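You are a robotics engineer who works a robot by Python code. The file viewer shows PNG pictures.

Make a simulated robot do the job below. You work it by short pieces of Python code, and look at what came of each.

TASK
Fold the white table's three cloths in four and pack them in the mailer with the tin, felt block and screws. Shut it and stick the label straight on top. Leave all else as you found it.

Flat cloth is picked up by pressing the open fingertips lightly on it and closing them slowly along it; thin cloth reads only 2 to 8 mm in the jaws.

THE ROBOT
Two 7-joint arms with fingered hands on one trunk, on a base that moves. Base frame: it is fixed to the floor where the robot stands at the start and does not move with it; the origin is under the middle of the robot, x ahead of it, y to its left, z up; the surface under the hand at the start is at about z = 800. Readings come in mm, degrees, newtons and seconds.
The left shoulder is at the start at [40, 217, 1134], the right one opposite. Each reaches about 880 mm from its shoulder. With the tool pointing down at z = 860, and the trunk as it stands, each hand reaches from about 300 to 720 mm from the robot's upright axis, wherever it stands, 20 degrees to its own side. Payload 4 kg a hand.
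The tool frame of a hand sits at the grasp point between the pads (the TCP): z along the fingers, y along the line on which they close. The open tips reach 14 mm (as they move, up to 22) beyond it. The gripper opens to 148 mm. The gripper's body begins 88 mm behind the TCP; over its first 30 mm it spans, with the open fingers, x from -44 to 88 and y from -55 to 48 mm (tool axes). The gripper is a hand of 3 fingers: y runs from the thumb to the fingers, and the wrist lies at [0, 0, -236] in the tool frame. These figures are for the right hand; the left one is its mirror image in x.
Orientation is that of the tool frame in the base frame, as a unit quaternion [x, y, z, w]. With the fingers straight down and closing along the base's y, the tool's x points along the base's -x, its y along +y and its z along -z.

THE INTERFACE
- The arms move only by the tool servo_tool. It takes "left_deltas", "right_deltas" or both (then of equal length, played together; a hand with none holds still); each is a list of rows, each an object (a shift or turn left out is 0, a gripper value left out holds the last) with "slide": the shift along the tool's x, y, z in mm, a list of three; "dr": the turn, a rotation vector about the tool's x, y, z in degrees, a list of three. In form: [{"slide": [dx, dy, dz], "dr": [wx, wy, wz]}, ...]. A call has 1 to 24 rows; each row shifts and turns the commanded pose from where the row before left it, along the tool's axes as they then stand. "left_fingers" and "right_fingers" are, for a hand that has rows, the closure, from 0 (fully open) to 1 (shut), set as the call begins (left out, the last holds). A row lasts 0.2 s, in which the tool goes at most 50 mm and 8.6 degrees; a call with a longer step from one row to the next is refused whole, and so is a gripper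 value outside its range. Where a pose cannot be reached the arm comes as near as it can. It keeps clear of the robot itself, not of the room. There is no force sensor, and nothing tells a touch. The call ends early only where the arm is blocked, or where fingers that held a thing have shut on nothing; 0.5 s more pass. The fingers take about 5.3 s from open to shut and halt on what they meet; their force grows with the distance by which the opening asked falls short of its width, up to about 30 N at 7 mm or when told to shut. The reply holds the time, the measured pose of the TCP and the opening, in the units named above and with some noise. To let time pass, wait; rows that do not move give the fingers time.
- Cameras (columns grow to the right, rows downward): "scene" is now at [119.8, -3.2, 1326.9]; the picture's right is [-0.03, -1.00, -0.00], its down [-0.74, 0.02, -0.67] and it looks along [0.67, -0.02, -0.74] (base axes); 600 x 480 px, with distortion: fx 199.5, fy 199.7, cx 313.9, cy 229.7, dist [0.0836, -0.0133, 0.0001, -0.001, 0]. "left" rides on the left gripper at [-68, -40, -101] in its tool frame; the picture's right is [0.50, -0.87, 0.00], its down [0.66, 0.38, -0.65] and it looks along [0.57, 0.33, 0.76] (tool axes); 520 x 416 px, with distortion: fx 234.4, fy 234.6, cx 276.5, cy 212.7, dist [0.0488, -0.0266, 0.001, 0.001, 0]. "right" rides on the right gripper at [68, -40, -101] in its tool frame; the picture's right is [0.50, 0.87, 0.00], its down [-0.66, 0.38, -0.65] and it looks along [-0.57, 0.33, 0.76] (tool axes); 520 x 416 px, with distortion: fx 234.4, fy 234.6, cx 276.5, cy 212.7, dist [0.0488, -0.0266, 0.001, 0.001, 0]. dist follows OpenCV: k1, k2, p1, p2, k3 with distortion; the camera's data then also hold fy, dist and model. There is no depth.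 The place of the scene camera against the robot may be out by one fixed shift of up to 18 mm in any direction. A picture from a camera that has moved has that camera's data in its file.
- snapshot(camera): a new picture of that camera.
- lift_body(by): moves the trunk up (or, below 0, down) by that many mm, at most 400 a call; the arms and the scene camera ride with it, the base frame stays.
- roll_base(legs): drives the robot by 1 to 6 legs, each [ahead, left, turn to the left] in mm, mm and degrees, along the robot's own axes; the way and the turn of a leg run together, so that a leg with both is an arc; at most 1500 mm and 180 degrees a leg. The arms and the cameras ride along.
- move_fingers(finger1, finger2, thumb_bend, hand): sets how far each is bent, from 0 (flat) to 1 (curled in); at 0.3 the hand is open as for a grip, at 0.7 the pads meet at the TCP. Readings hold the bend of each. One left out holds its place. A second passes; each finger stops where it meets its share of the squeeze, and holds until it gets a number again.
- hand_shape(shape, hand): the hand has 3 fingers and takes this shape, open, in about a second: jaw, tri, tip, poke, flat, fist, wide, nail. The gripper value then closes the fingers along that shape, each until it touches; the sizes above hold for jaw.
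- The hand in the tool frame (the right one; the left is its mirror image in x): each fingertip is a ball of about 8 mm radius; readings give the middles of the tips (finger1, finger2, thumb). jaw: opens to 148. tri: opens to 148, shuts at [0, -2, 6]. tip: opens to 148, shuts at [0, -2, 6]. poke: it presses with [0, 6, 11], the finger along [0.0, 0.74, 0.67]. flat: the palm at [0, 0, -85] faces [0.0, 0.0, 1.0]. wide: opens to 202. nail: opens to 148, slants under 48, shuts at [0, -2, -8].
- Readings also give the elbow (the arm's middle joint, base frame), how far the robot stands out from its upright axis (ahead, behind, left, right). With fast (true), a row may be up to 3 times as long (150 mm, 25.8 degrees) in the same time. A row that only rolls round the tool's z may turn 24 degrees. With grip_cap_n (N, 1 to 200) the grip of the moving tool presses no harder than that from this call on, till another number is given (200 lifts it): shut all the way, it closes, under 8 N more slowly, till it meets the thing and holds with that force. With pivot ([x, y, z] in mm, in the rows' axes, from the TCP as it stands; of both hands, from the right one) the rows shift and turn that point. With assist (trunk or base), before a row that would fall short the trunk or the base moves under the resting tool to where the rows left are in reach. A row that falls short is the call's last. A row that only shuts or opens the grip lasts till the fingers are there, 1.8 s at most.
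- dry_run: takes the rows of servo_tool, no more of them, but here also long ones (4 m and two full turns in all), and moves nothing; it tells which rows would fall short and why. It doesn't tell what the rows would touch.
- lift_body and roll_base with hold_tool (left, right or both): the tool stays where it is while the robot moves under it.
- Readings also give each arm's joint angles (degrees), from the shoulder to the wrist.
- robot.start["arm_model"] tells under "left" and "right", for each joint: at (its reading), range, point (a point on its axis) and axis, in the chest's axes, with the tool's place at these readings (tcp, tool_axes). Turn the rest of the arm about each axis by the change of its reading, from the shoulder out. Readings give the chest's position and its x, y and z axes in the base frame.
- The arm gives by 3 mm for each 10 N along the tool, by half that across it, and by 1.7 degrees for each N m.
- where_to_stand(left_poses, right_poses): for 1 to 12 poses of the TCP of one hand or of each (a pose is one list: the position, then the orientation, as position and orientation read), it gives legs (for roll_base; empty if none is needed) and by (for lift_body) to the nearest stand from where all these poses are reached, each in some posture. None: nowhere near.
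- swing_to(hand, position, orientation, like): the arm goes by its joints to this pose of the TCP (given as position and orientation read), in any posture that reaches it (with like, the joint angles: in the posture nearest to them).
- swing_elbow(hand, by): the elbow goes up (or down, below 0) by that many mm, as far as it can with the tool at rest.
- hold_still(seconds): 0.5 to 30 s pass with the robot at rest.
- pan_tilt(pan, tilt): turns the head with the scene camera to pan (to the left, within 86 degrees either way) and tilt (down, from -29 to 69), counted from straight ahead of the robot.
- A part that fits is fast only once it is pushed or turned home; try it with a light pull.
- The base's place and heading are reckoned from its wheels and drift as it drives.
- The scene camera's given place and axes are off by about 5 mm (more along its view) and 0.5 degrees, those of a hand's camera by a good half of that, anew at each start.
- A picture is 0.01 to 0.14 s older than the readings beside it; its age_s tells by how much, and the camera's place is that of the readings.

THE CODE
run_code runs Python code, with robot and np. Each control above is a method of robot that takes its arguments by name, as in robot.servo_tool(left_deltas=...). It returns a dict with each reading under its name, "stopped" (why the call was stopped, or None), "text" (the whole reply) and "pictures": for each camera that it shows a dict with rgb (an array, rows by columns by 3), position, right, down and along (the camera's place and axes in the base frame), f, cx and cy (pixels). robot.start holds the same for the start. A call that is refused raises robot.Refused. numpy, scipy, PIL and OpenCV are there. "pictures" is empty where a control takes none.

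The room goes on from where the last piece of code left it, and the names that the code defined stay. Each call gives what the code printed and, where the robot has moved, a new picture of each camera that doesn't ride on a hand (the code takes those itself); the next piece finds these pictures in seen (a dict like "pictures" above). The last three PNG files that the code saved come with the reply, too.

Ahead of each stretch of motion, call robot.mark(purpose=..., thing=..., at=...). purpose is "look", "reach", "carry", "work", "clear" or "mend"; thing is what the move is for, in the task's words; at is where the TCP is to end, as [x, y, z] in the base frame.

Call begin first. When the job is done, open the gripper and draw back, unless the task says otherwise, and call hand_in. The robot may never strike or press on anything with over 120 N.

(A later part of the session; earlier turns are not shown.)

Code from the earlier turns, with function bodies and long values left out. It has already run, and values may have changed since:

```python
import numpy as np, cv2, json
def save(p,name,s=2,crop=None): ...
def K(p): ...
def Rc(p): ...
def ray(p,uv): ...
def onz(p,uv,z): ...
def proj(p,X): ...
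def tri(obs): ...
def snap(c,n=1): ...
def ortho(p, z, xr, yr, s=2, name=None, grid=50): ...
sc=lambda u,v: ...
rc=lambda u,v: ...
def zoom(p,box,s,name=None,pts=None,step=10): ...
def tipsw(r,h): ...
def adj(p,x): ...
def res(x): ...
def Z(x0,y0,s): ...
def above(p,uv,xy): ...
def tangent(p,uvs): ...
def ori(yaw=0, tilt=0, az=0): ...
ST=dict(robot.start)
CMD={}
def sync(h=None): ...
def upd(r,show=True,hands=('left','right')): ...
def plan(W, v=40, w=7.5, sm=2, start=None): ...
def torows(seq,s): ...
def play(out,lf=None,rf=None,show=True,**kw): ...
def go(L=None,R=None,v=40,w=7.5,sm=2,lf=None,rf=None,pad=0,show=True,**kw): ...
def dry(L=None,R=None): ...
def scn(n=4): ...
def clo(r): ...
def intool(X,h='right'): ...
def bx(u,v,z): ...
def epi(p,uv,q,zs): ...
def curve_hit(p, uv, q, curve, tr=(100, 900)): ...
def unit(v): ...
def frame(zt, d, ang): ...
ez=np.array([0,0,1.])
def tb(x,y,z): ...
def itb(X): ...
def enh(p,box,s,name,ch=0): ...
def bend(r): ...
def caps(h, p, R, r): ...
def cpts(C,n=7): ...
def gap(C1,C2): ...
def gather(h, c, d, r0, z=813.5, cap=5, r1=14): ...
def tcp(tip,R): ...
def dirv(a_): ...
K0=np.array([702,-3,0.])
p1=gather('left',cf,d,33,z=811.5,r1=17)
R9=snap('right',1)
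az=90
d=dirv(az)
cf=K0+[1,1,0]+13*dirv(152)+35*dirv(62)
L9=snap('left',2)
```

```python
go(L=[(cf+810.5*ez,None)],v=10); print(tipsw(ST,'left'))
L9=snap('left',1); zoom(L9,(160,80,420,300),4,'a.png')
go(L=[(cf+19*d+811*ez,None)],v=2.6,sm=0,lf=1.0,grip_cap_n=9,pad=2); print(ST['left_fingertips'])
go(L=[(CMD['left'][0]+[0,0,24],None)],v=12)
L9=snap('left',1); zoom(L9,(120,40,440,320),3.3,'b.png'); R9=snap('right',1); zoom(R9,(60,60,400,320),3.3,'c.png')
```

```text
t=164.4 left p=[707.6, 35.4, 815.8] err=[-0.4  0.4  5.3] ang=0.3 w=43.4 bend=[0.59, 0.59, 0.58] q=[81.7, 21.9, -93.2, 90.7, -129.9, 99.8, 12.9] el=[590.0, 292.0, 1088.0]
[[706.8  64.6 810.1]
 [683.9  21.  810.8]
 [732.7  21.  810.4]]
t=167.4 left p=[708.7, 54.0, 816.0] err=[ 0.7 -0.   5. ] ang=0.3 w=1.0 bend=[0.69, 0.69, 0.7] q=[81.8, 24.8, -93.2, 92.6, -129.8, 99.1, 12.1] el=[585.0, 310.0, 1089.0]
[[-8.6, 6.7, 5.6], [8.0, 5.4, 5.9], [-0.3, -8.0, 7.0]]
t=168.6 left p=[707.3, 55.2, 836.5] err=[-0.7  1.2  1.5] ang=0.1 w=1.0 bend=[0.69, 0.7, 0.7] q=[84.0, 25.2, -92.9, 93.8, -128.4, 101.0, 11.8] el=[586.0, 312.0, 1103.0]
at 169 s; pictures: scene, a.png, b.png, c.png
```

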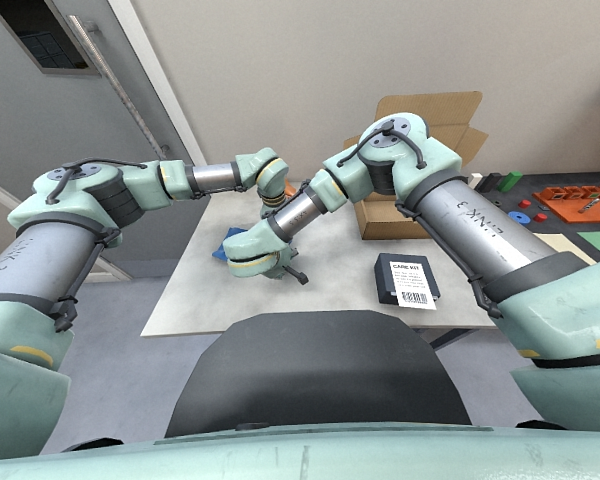

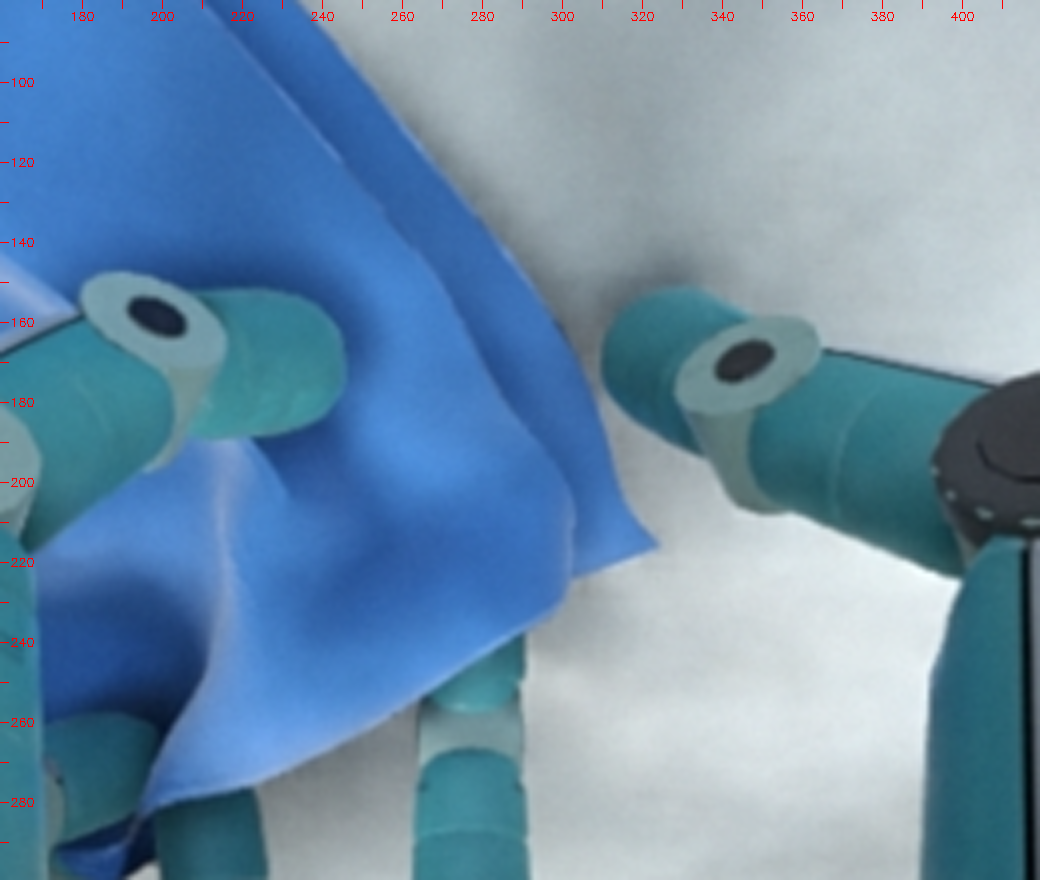

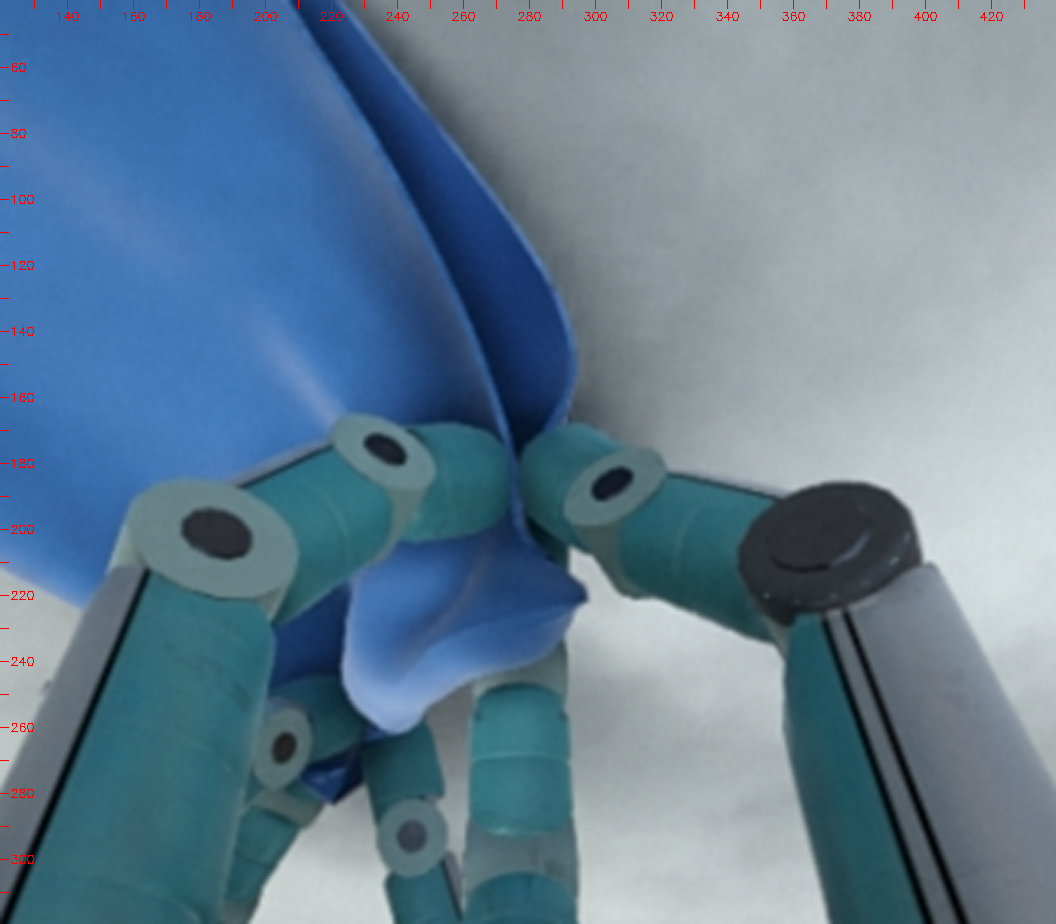

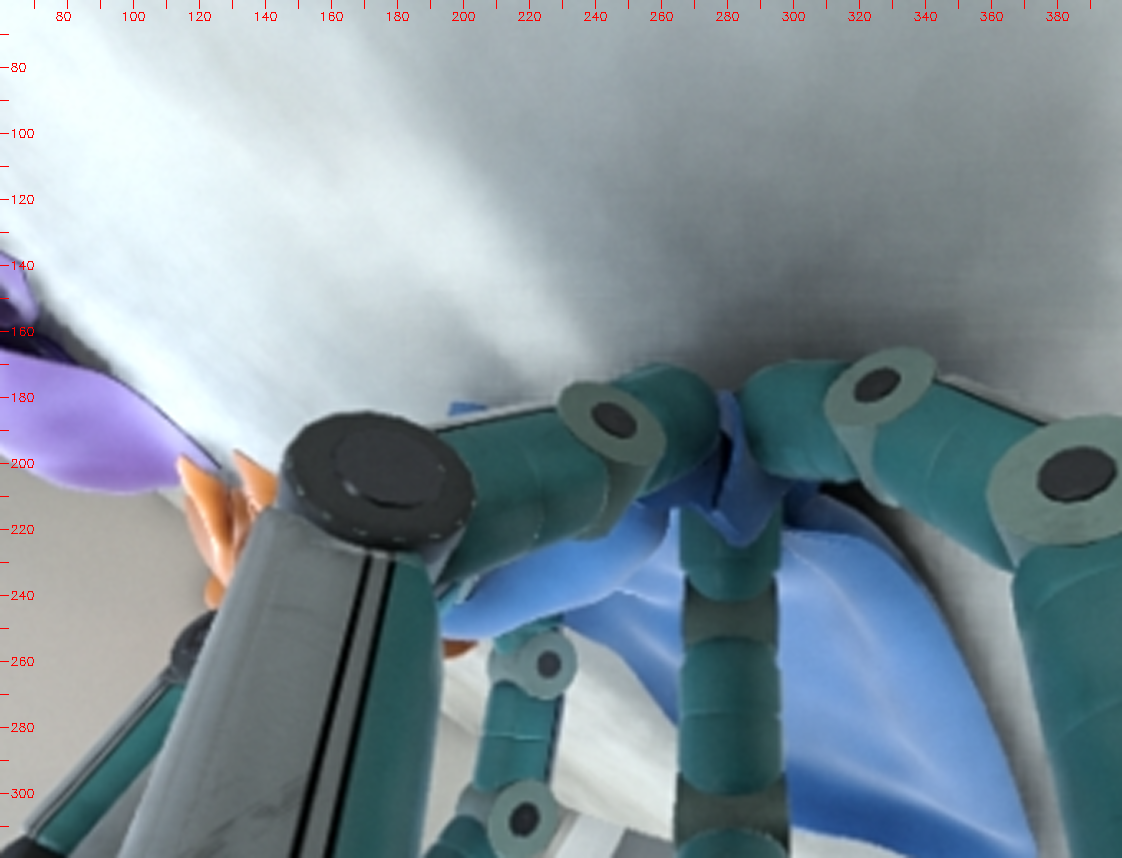

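```python
def pair(pr,azs,h,dl=(86,20),Rr=None,Rl=None):
    # right tips at pr (xy), strip axis azimuth azs, tips h over the table
    a2=dirv(azs); a1=dirv(azs-90); pr=np.array([pr[0],pr[1],800.+h]); pl=pr+dl[0]*a1+dl[1]*a2
    return (tcp(pl,Rl),Rl),(tcp(pr,Rr),Rr)
W=[pair((622,20),76,36,Rr=ori(27,28,-8),Rl=ori(60,4,-90)),pair((615,-70),80,38,Rr=ori(35,27,0),Rl=ori(62,10,-90))]
for l_,r_ in W: print(gap(caps('right',*r_,9),caps('left',*l_,9)))
WL=[w[0] for w in W]; WR=[w[1] for w in W]; dry(L=WL,R=WR)
robot.mark(purpose='work',thing='blue cloth',at=WR[-1][0].tolist())
go(L=WL,R=WR,v=22)
S8=scn(4); R9=snap('right',3); L9=snap('left',2)
ortho(S8,805,(520,840),(-160,240),3,'a.png',20); ortho(R9,805,(520,840),(-160,240),3,'b.png',20); zoom(L9,(0,0,520,416),2,'c.png')
```

```text
(23.2, np.int64(7), np.int64(0))
(22.2, np.int64(7), np.int64(0))
every row is in reach
left fingertips at the last pose, as now bent (base frame): [[701.0, -54.0, 838.0], [695.0, -69.0, 841.0], [710.0, -68.0, 841.0]]
right fingertips at the last pose, as now bent (base frame): [[604.0, -72.0, 837.0], [616.0, -61.0, 843.0], [619.0, -79.0, 844.0]]
t=171.4 left p=[702.8, -63.3, 845.8] err=[-0.4  0.9  1.9] ang=0.3 w=1.0 bend=[0.69, 0.7, 0.7] q=[81.4, 13.7, -86.4, 85.6, -125.6, 97.1, 17.8] el=[599.0, 240.0, 1081.0]
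t=171.4 right p=[611.3, -70.3, 845.0] err=[-1.  -0.3  1.7] ang=0.4 w=9.4 bend=[0.7, 0.7, 0.67] q=[102.3, 12.9, -120.6, 129.7, -150.9, 87.7, 151.6] el=[560.0, -305.0, 1195.0]
at 171 s; pictures: scene, a.png, b.png, c.png
```

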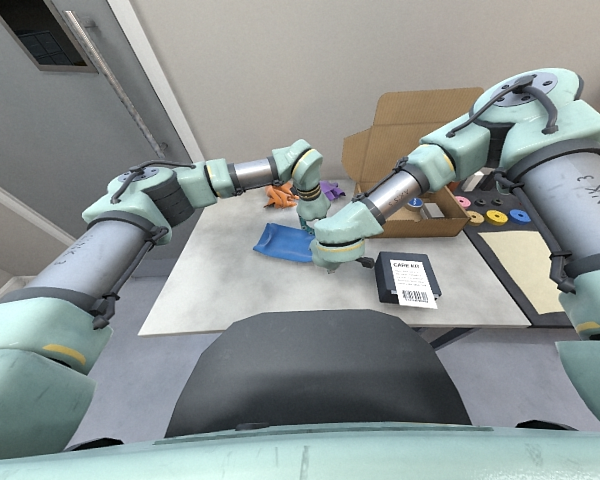

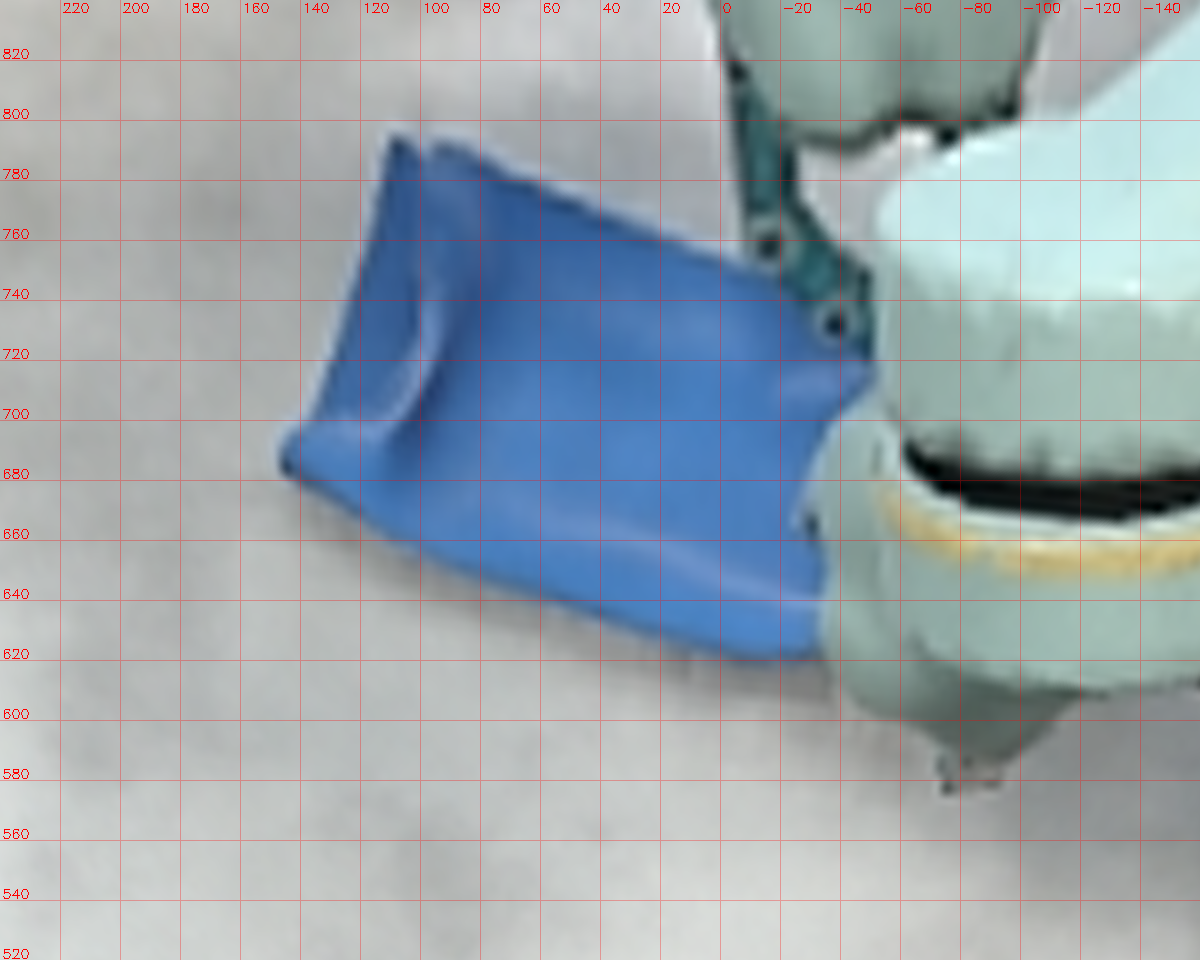

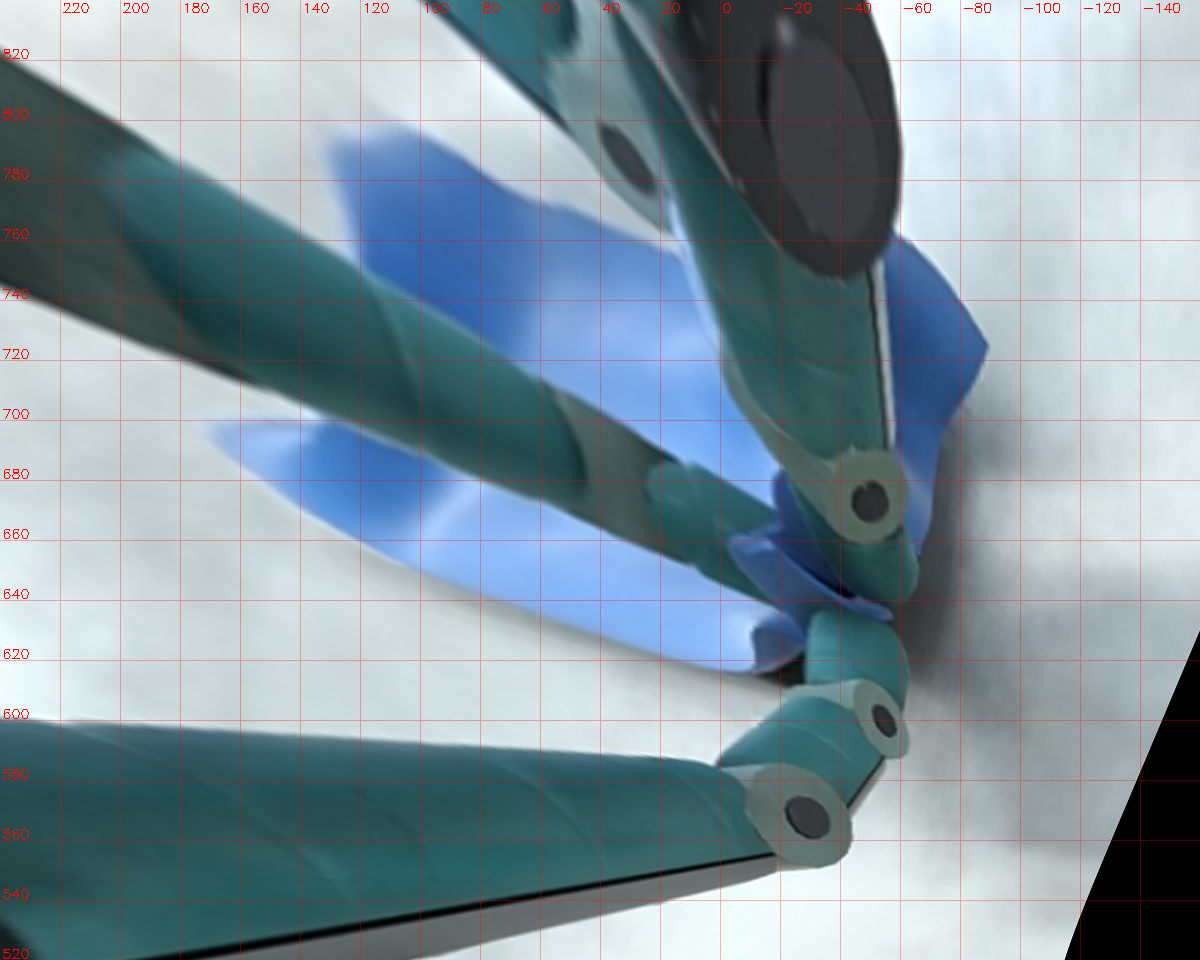

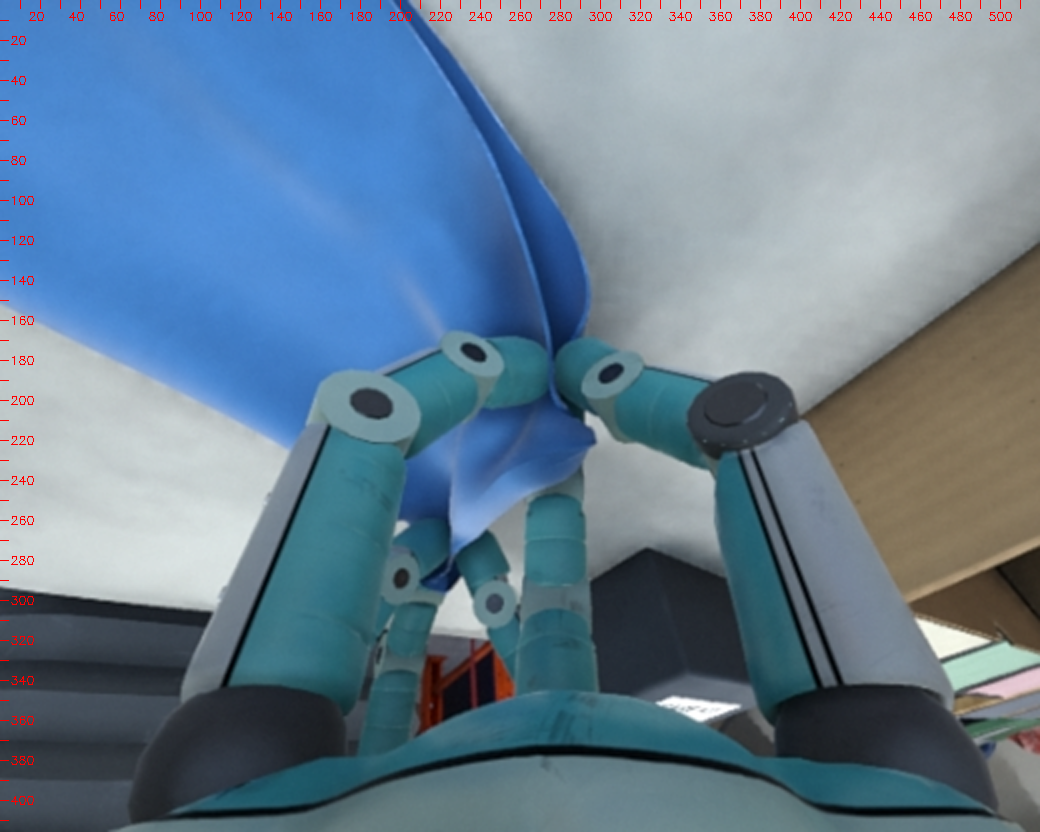

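```python
a2=dirv(72); a1=dirv(-18); TR=np.array([677,117,0.]); TL=np.array([753,72.5,0.])
arc=[(-150,74),(-100,90),(-50,74),(-14,48),(-3,34)]
WR=[];WL=[]
for i,(s_,h_) in enumerate(arc):
    f=(i+1)/len(arc); Rr=ori(35-10*f,27,0); Rl=ori(62+8*f,10-4*f,-90)
    WR.append((tcp(TR+s_*a2+(800+h_)*ez,Rr),Rr)); WL.append((tcp(TL+0.75*s_*a2+(800+8+0.76*h_)*ez,Rl),Rl))
    print(gap(caps('right',*WR[-1],9),caps('left',*WL[-1],9)))
r=dry(L=WL,R=WR)
```

```text
(18.6, np.int64(7), np.int64(0))
(18.0, np.int64(7), np.int64(0))
(17.4, np.int64(6), np.int64(0))
(20.5, np.int64(6), np.int64(0))
(23.5, np.int64(6), np.int64(0))
every row is in reach
left fingertips at the last pose, as now bent (base frame): [[749.0, 81.0, 835.0], [744.0, 66.0, 837.0], [759.0, 69.0, 836.0]]
right fingertips at the last pose, as now bent (base frame): [[665.0, 114.0, 833.0], [679.0, 122.0, 839.0], [678.0, 104.0, 839.0]]
at 171 s; pictures: scene
```

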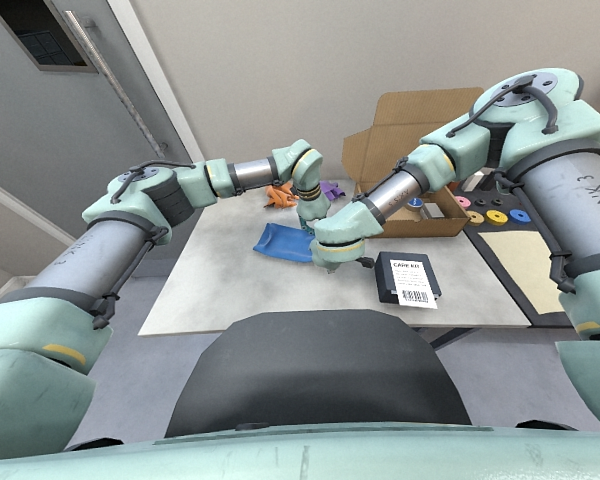

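```python
robot.mark(purpose='work',thing='blue cloth',at=WR[-1][0].tolist())
go(L=WL,R=WR,v=18)
S8=scn(3); R9=snap('right',3); L9=snap('left',3)
ortho(L9,805,(580,860),(-80,200),4,'a.png',20); ortho(R9,805,(580,860),(-80,200),4,'b.png',20); zoom(L9,(0,0,520,416),2.4,'c.png')
```

```text
t=175.5 left p=[751.5, 71.9, 842.1] err=[-0.8  0.9  2.3] ang=0.2 w=1.0 bend=[0.69, 0.7, 0.7] q=[83.6, 26.7, -89.2, 83.1, -122.9, 98.7, 9.9] el=[584.0, 321.0, 1097.0]
t=175.5 right p=[671.9, 113.9, 841.4] err=[-1.4 -0.2  2.1] ang=0.2 w=9.4 bend=[0.7, 0.7, 0.67] q=[95.6, -11.9, -111.2, 92.0, -139.0, 87.8, 146.8] el=[565.0, -146.0, 1157.0]
at 175 s; pictures: scene, a.png, b.png, c.png
```

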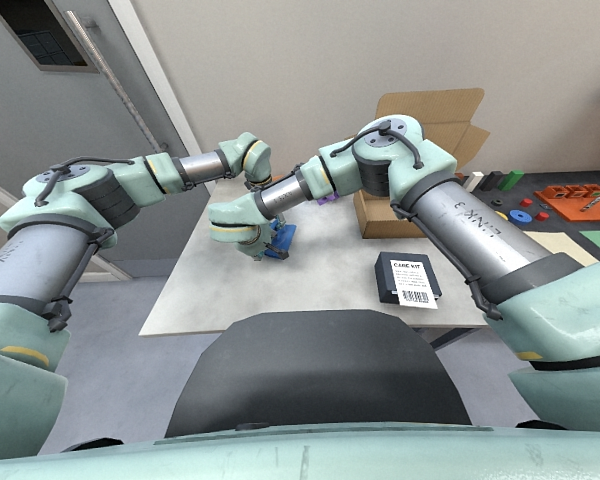

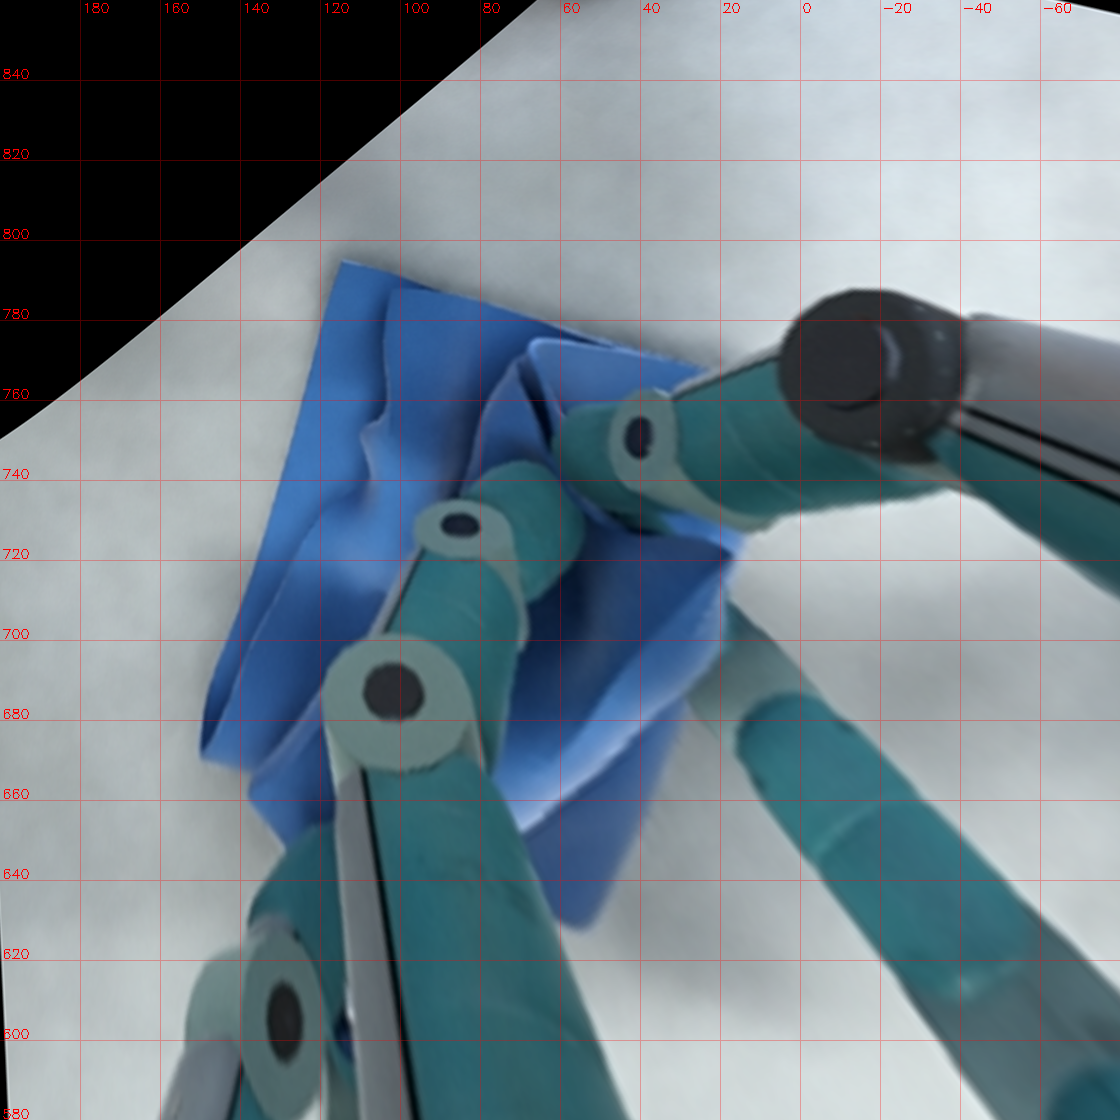

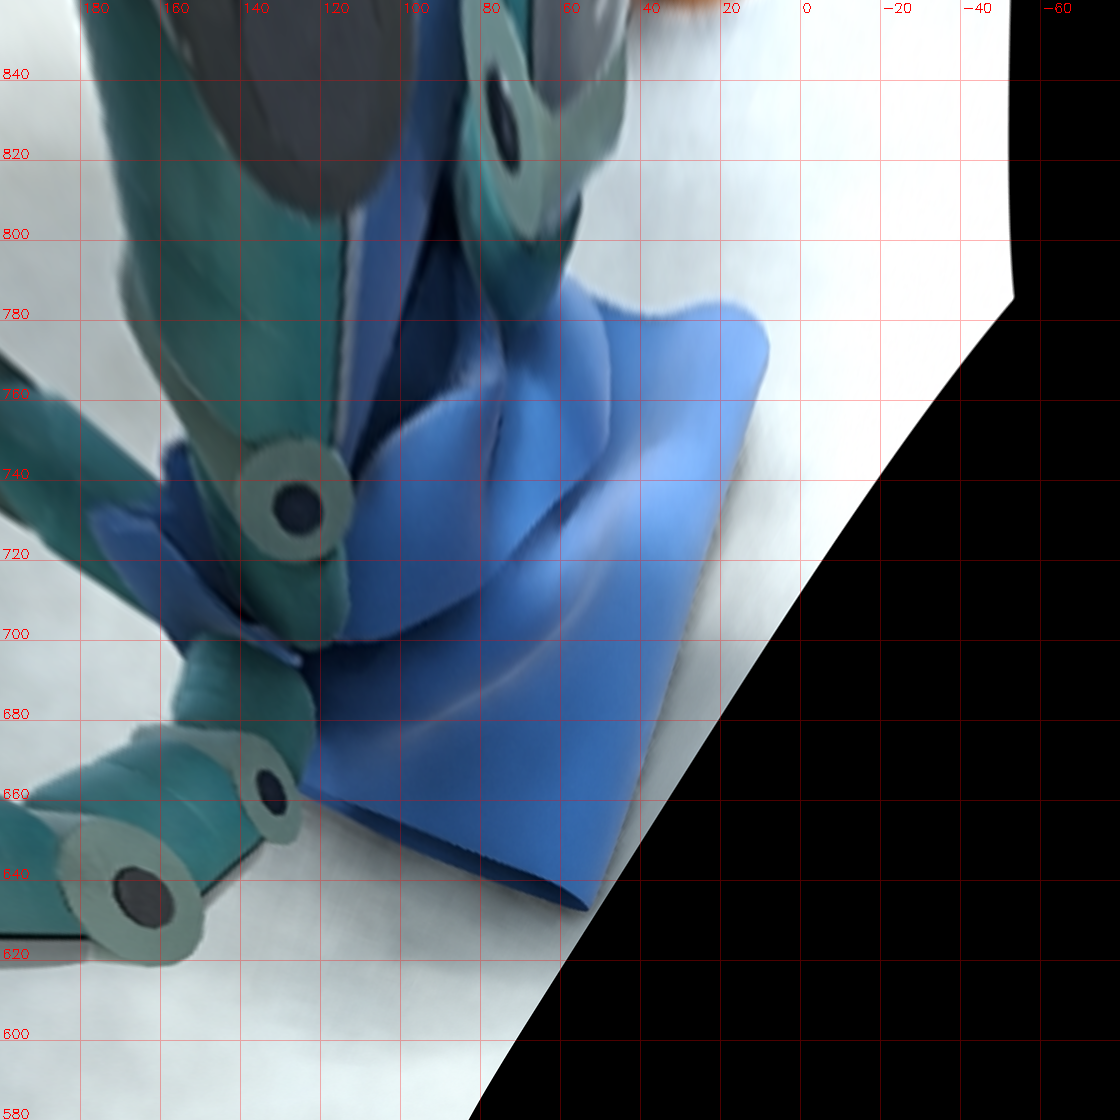

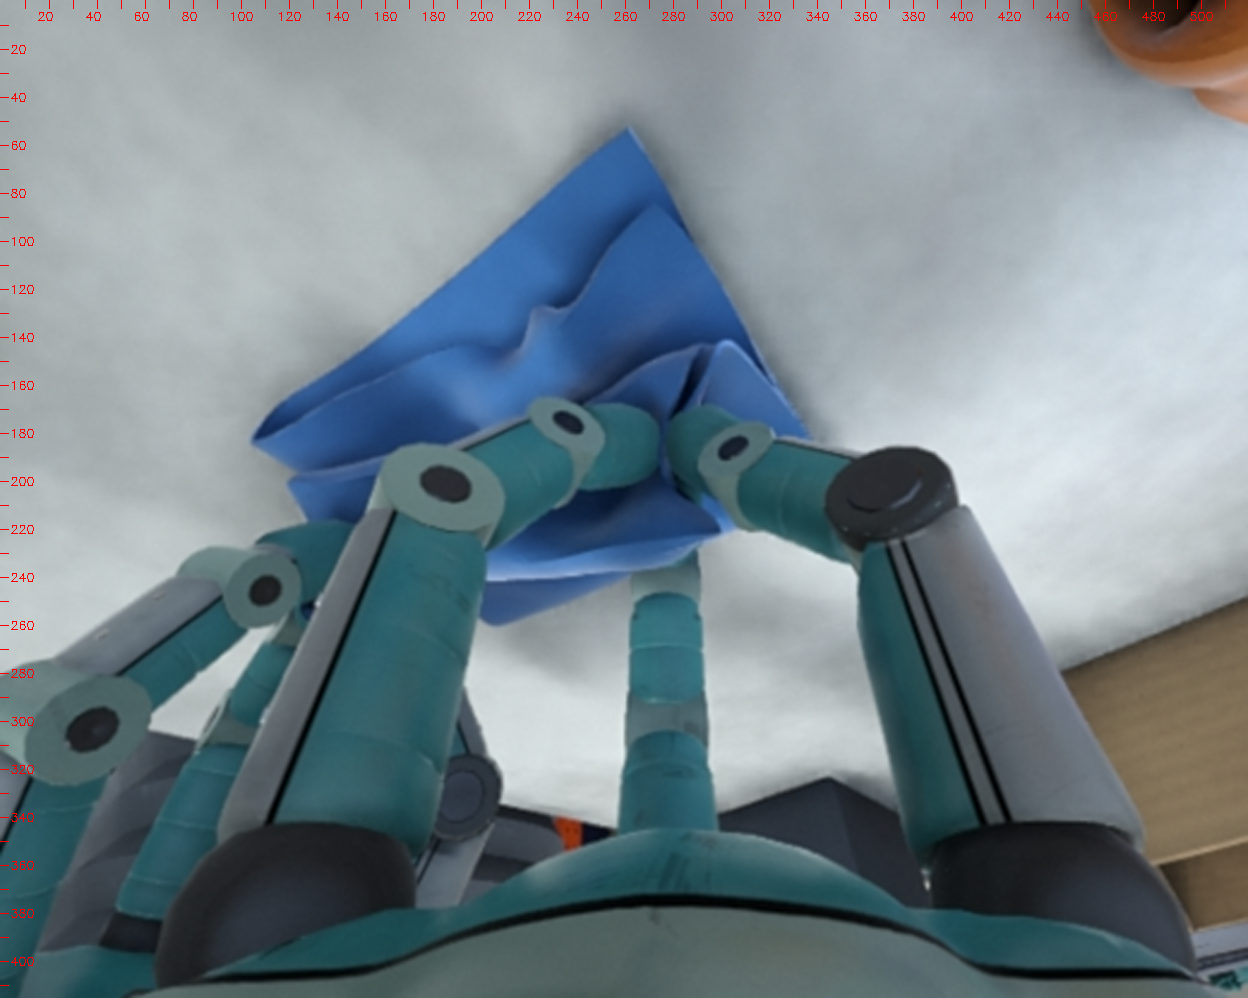

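```python
TR2=TR-33*a2; TL2=TL-16*a2
Rr=ori(25,27,0); Rl1=ori(70,18,-108); Rl2=ori(70,32,-108)
WR=[(tcp(TR2-4*a2+848*ez,Rr),Rr),(tcp(TR2+828*ez,Rr),Rr)]; WL=[(tcp(TL2-10*a2+844*ez,Rl1),Rl1),(tcp(TL2+826*ez,Rl2),Rl2)]
for l_,r_ in zip(WL,WR): print(gap(caps('right',*r_,22),caps('left',*l_,24)))
dry(L=WL,R=WR)
go(L=WL,R=WR,v=14,w=5)
R9=snap('right',2); L9=snap('left',2)
ortho(L9,805,(580,860),(-80,200),4,'a.png',20); ortho(R9,805,(580,860),(-80,200),4,'b.png',20); zoom(L9,(0,0,520,416),2.4,'c.png')
```

```text
(17.0, np.int64(6), np.int64(0))
(26.6, np.int64(6), np.int64(0))
every row is in reach
left fingertips at the last pose, as now bent (base frame): [[744.0, 67.0, 824.0], [740.0, 54.0, 832.0], [755.0, 56.0, 828.0]]
right fingertips at the last pose, as now bent (base frame): [[656.0, 86.0, 827.0], [670.0, 94.0, 833.0], [669.0, 76.0, 833.0]]
t=177.4 left p=[748.5, 61.1, 833.5] err=[-0.5  0.8  2.4] ang=0.1 w=1.0 bend=[0.69, 0.7, 0.7] q=[72.5, 31.5, -75.6, 73.6, -103.9, 91.5, -6.4] el=[562.0, 351.0, 1043.0]
t=177.4 right p=[662.7, 85.3, 835.7] err=[-1.4 -0.3  2.4] ang=0.2 w=9.4 bend=[0.7, 0.7, 0.67] q=[96.2, -8.1, -112.9, 98.7, -140.8, 87.4, 150.6] el=[569.0, -170.0, 1161.0]
at 177 s; pictures: scene, a.png, b.png, c.png
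```

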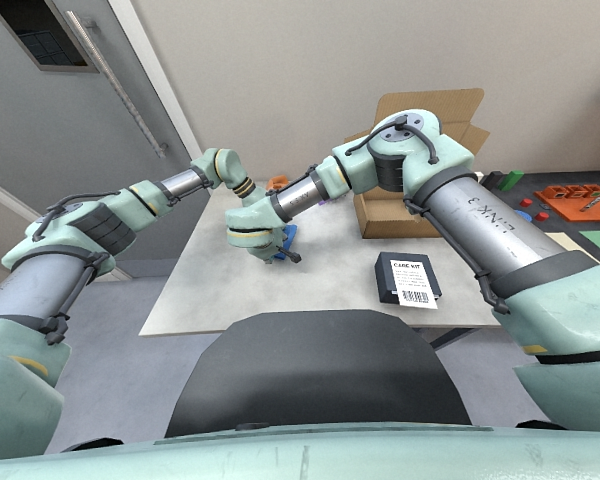

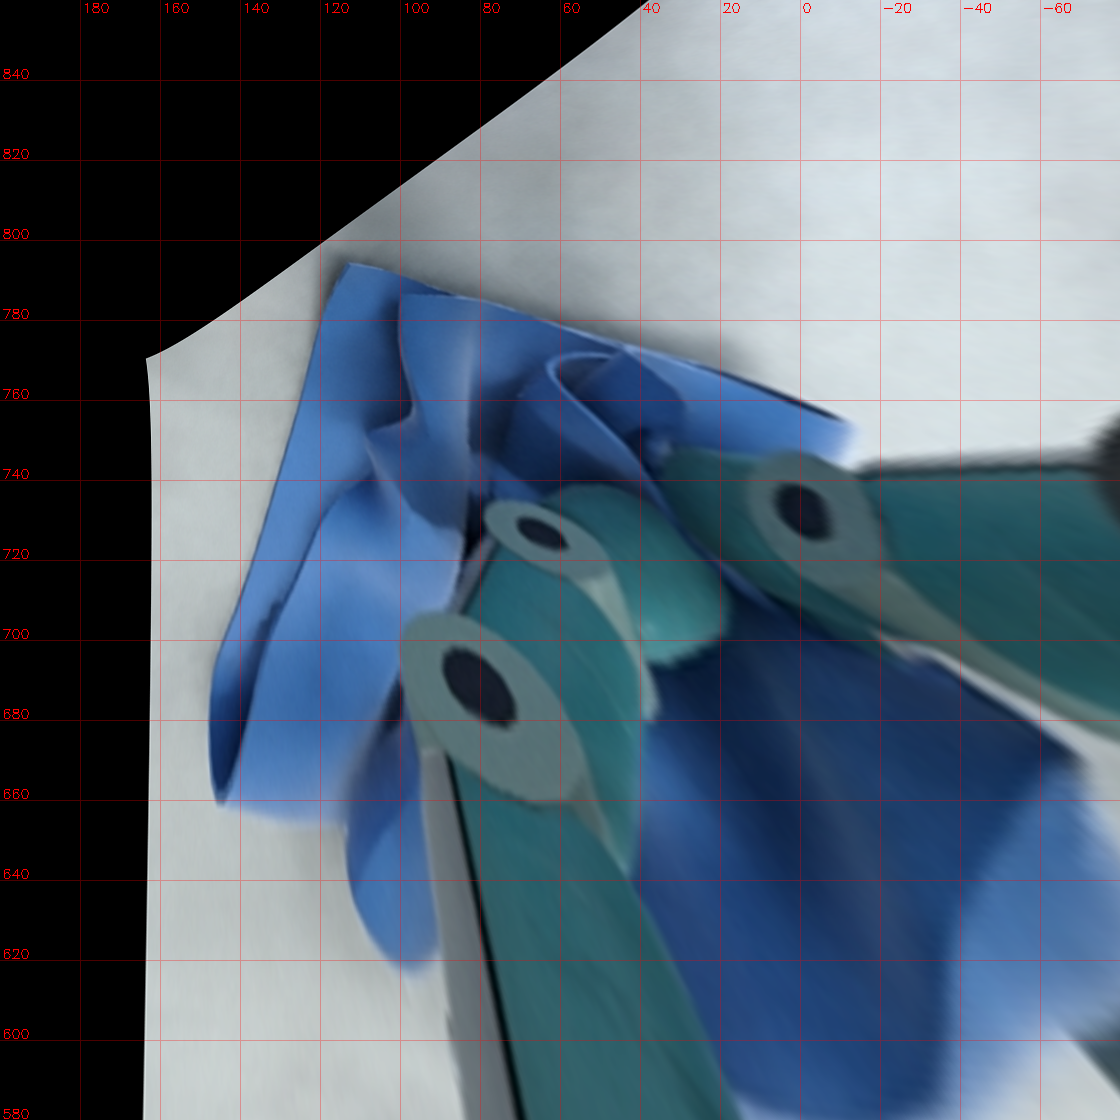

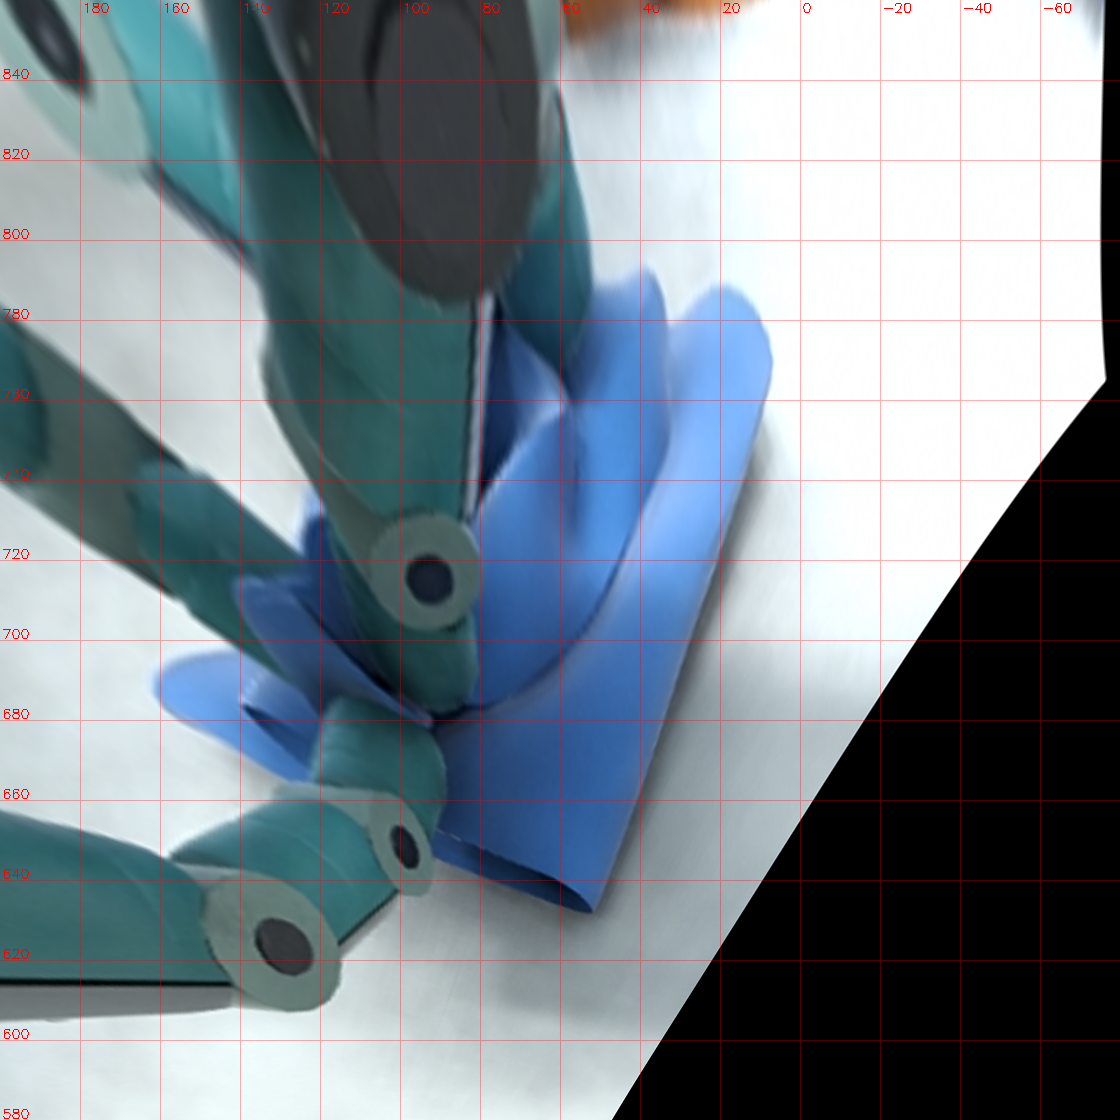

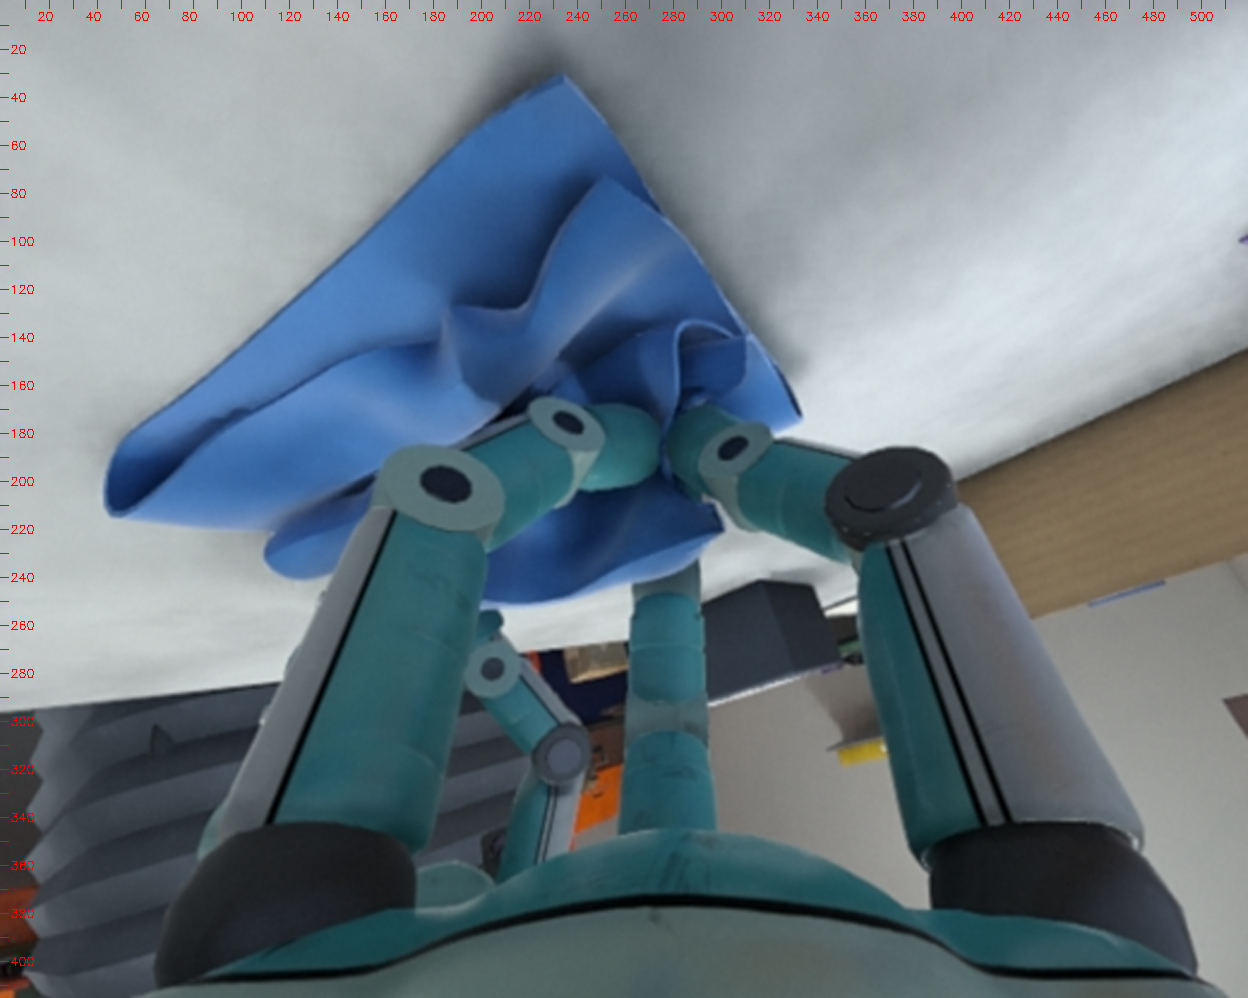

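```python
robot.mark(purpose='mend',thing='blue cloth',at=(TR-38*a2+836*ez).tolist())
arcR=[(-75,72),(-120,80),(-158,68)]; arcL=[(-55,62),(-92,66),(-120,58)]; tl=[22,14,10]
def arcs(arcR,arcL,tl,ry):
    WR=[];WL=[]
    for (s_,h_),(s2,h2),t_,y_ in zip(arcR,arcL,tl,ry):
        Rr=ori(y_,27,0); Rl=ori(68,t_,-108)
        WR.append((tcp(TR+s_*a2+(800+h_)*ez,Rr),Rr)); WL.append((tcp(TL+s2*a2+(800+h2)*ez,Rl),Rl))
        print(gap(caps('right',*WR[-1],9),caps('left',*WL[-1],9))[0],end=' ')
    return WL,WR
WL,WR=arcs(arcR,arcL,tl,[28,30,32]); go(L=WL,R=WR,v=20)
R9=snap('right',1); ortho(R9,805,(580,860),(-80,200),3,'a.png',20)
WL,WR=arcs([(-105,76),(-68,62),(-48,44),(-40,32)],[(-78,62),(-48,52),(-28,41),(-16,33)],[18,28,38,45],[30,28,26,25]); dry(L=WL,R=WR); go(L=WL,R=WR,v=16,w=5)
R9=snap('right',2); L9=snap('left',2)
ortho(R9,805,(580,860),(-80,200),4,'b.png',20); zoom(L9,(0,0,520,416),2.4,'c.png')
```

```text
24.2 23.2 24.0 t=180.7 left p=[714.9, -39.9, 866.0] err=[-1.3  0.7  2.1] ang=0.1 w=1.0 bend=[0.69, 0.7, 0.7] q=[83.9, 15.3, -86.0, 82.0, -121.4, 100.4, 16.9] el=[599.0, 251.0, 1098.0]
t=180.7 right p=[624.2, -33.8, 875.4] err=[-1.3 -0.5  2.1] ang=0.2 w=9.4 bend=[0.7, 0.7, 0.67] q=[104.6, 8.8, -115.2, 124.4, -143.4, 88.5, 150.7] el=[562.0, -278.0, 1213.0]
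23.9 26.6 34.8 43.2 every row is in reach
left fingertips at the last pose, as now bent (base frame): [[744.0, 66.0, 829.0], [740.0, 55.0, 840.0], [755.0, 55.0, 835.0]]
right fingertips at the last pose, as now bent (base frame): [[654.0, 79.0, 831.0], [667.0, 87.0, 837.0], [667.0, 69.0, 837.0]]
t=183.5 left p=[748.6, 63.1, 839.5] err=[-0.8  1.8  2.3] ang=0.1 w=1.0 bend=[0.69, 0.7, 0.7] q=[67.7, 32.3, -69.4, 67.2, -94.7, 92.9, -19.4] el=[552.0, 358.0, 1021.0]
t=183.5 right p=[660.6, 78.9, 839.5] err=[-1.3 -0.1  2.2] ang=0.5 w=9.4 bend=[0.7, 0.7, 0.67] q=[97.0, -7.2, -112.8, 100.3, -140.4, 87.5, 150.5] el=[570.0, -176.0, 1166.0]
at 184 s; pictures: scene, a.png, b.png, c.png
```

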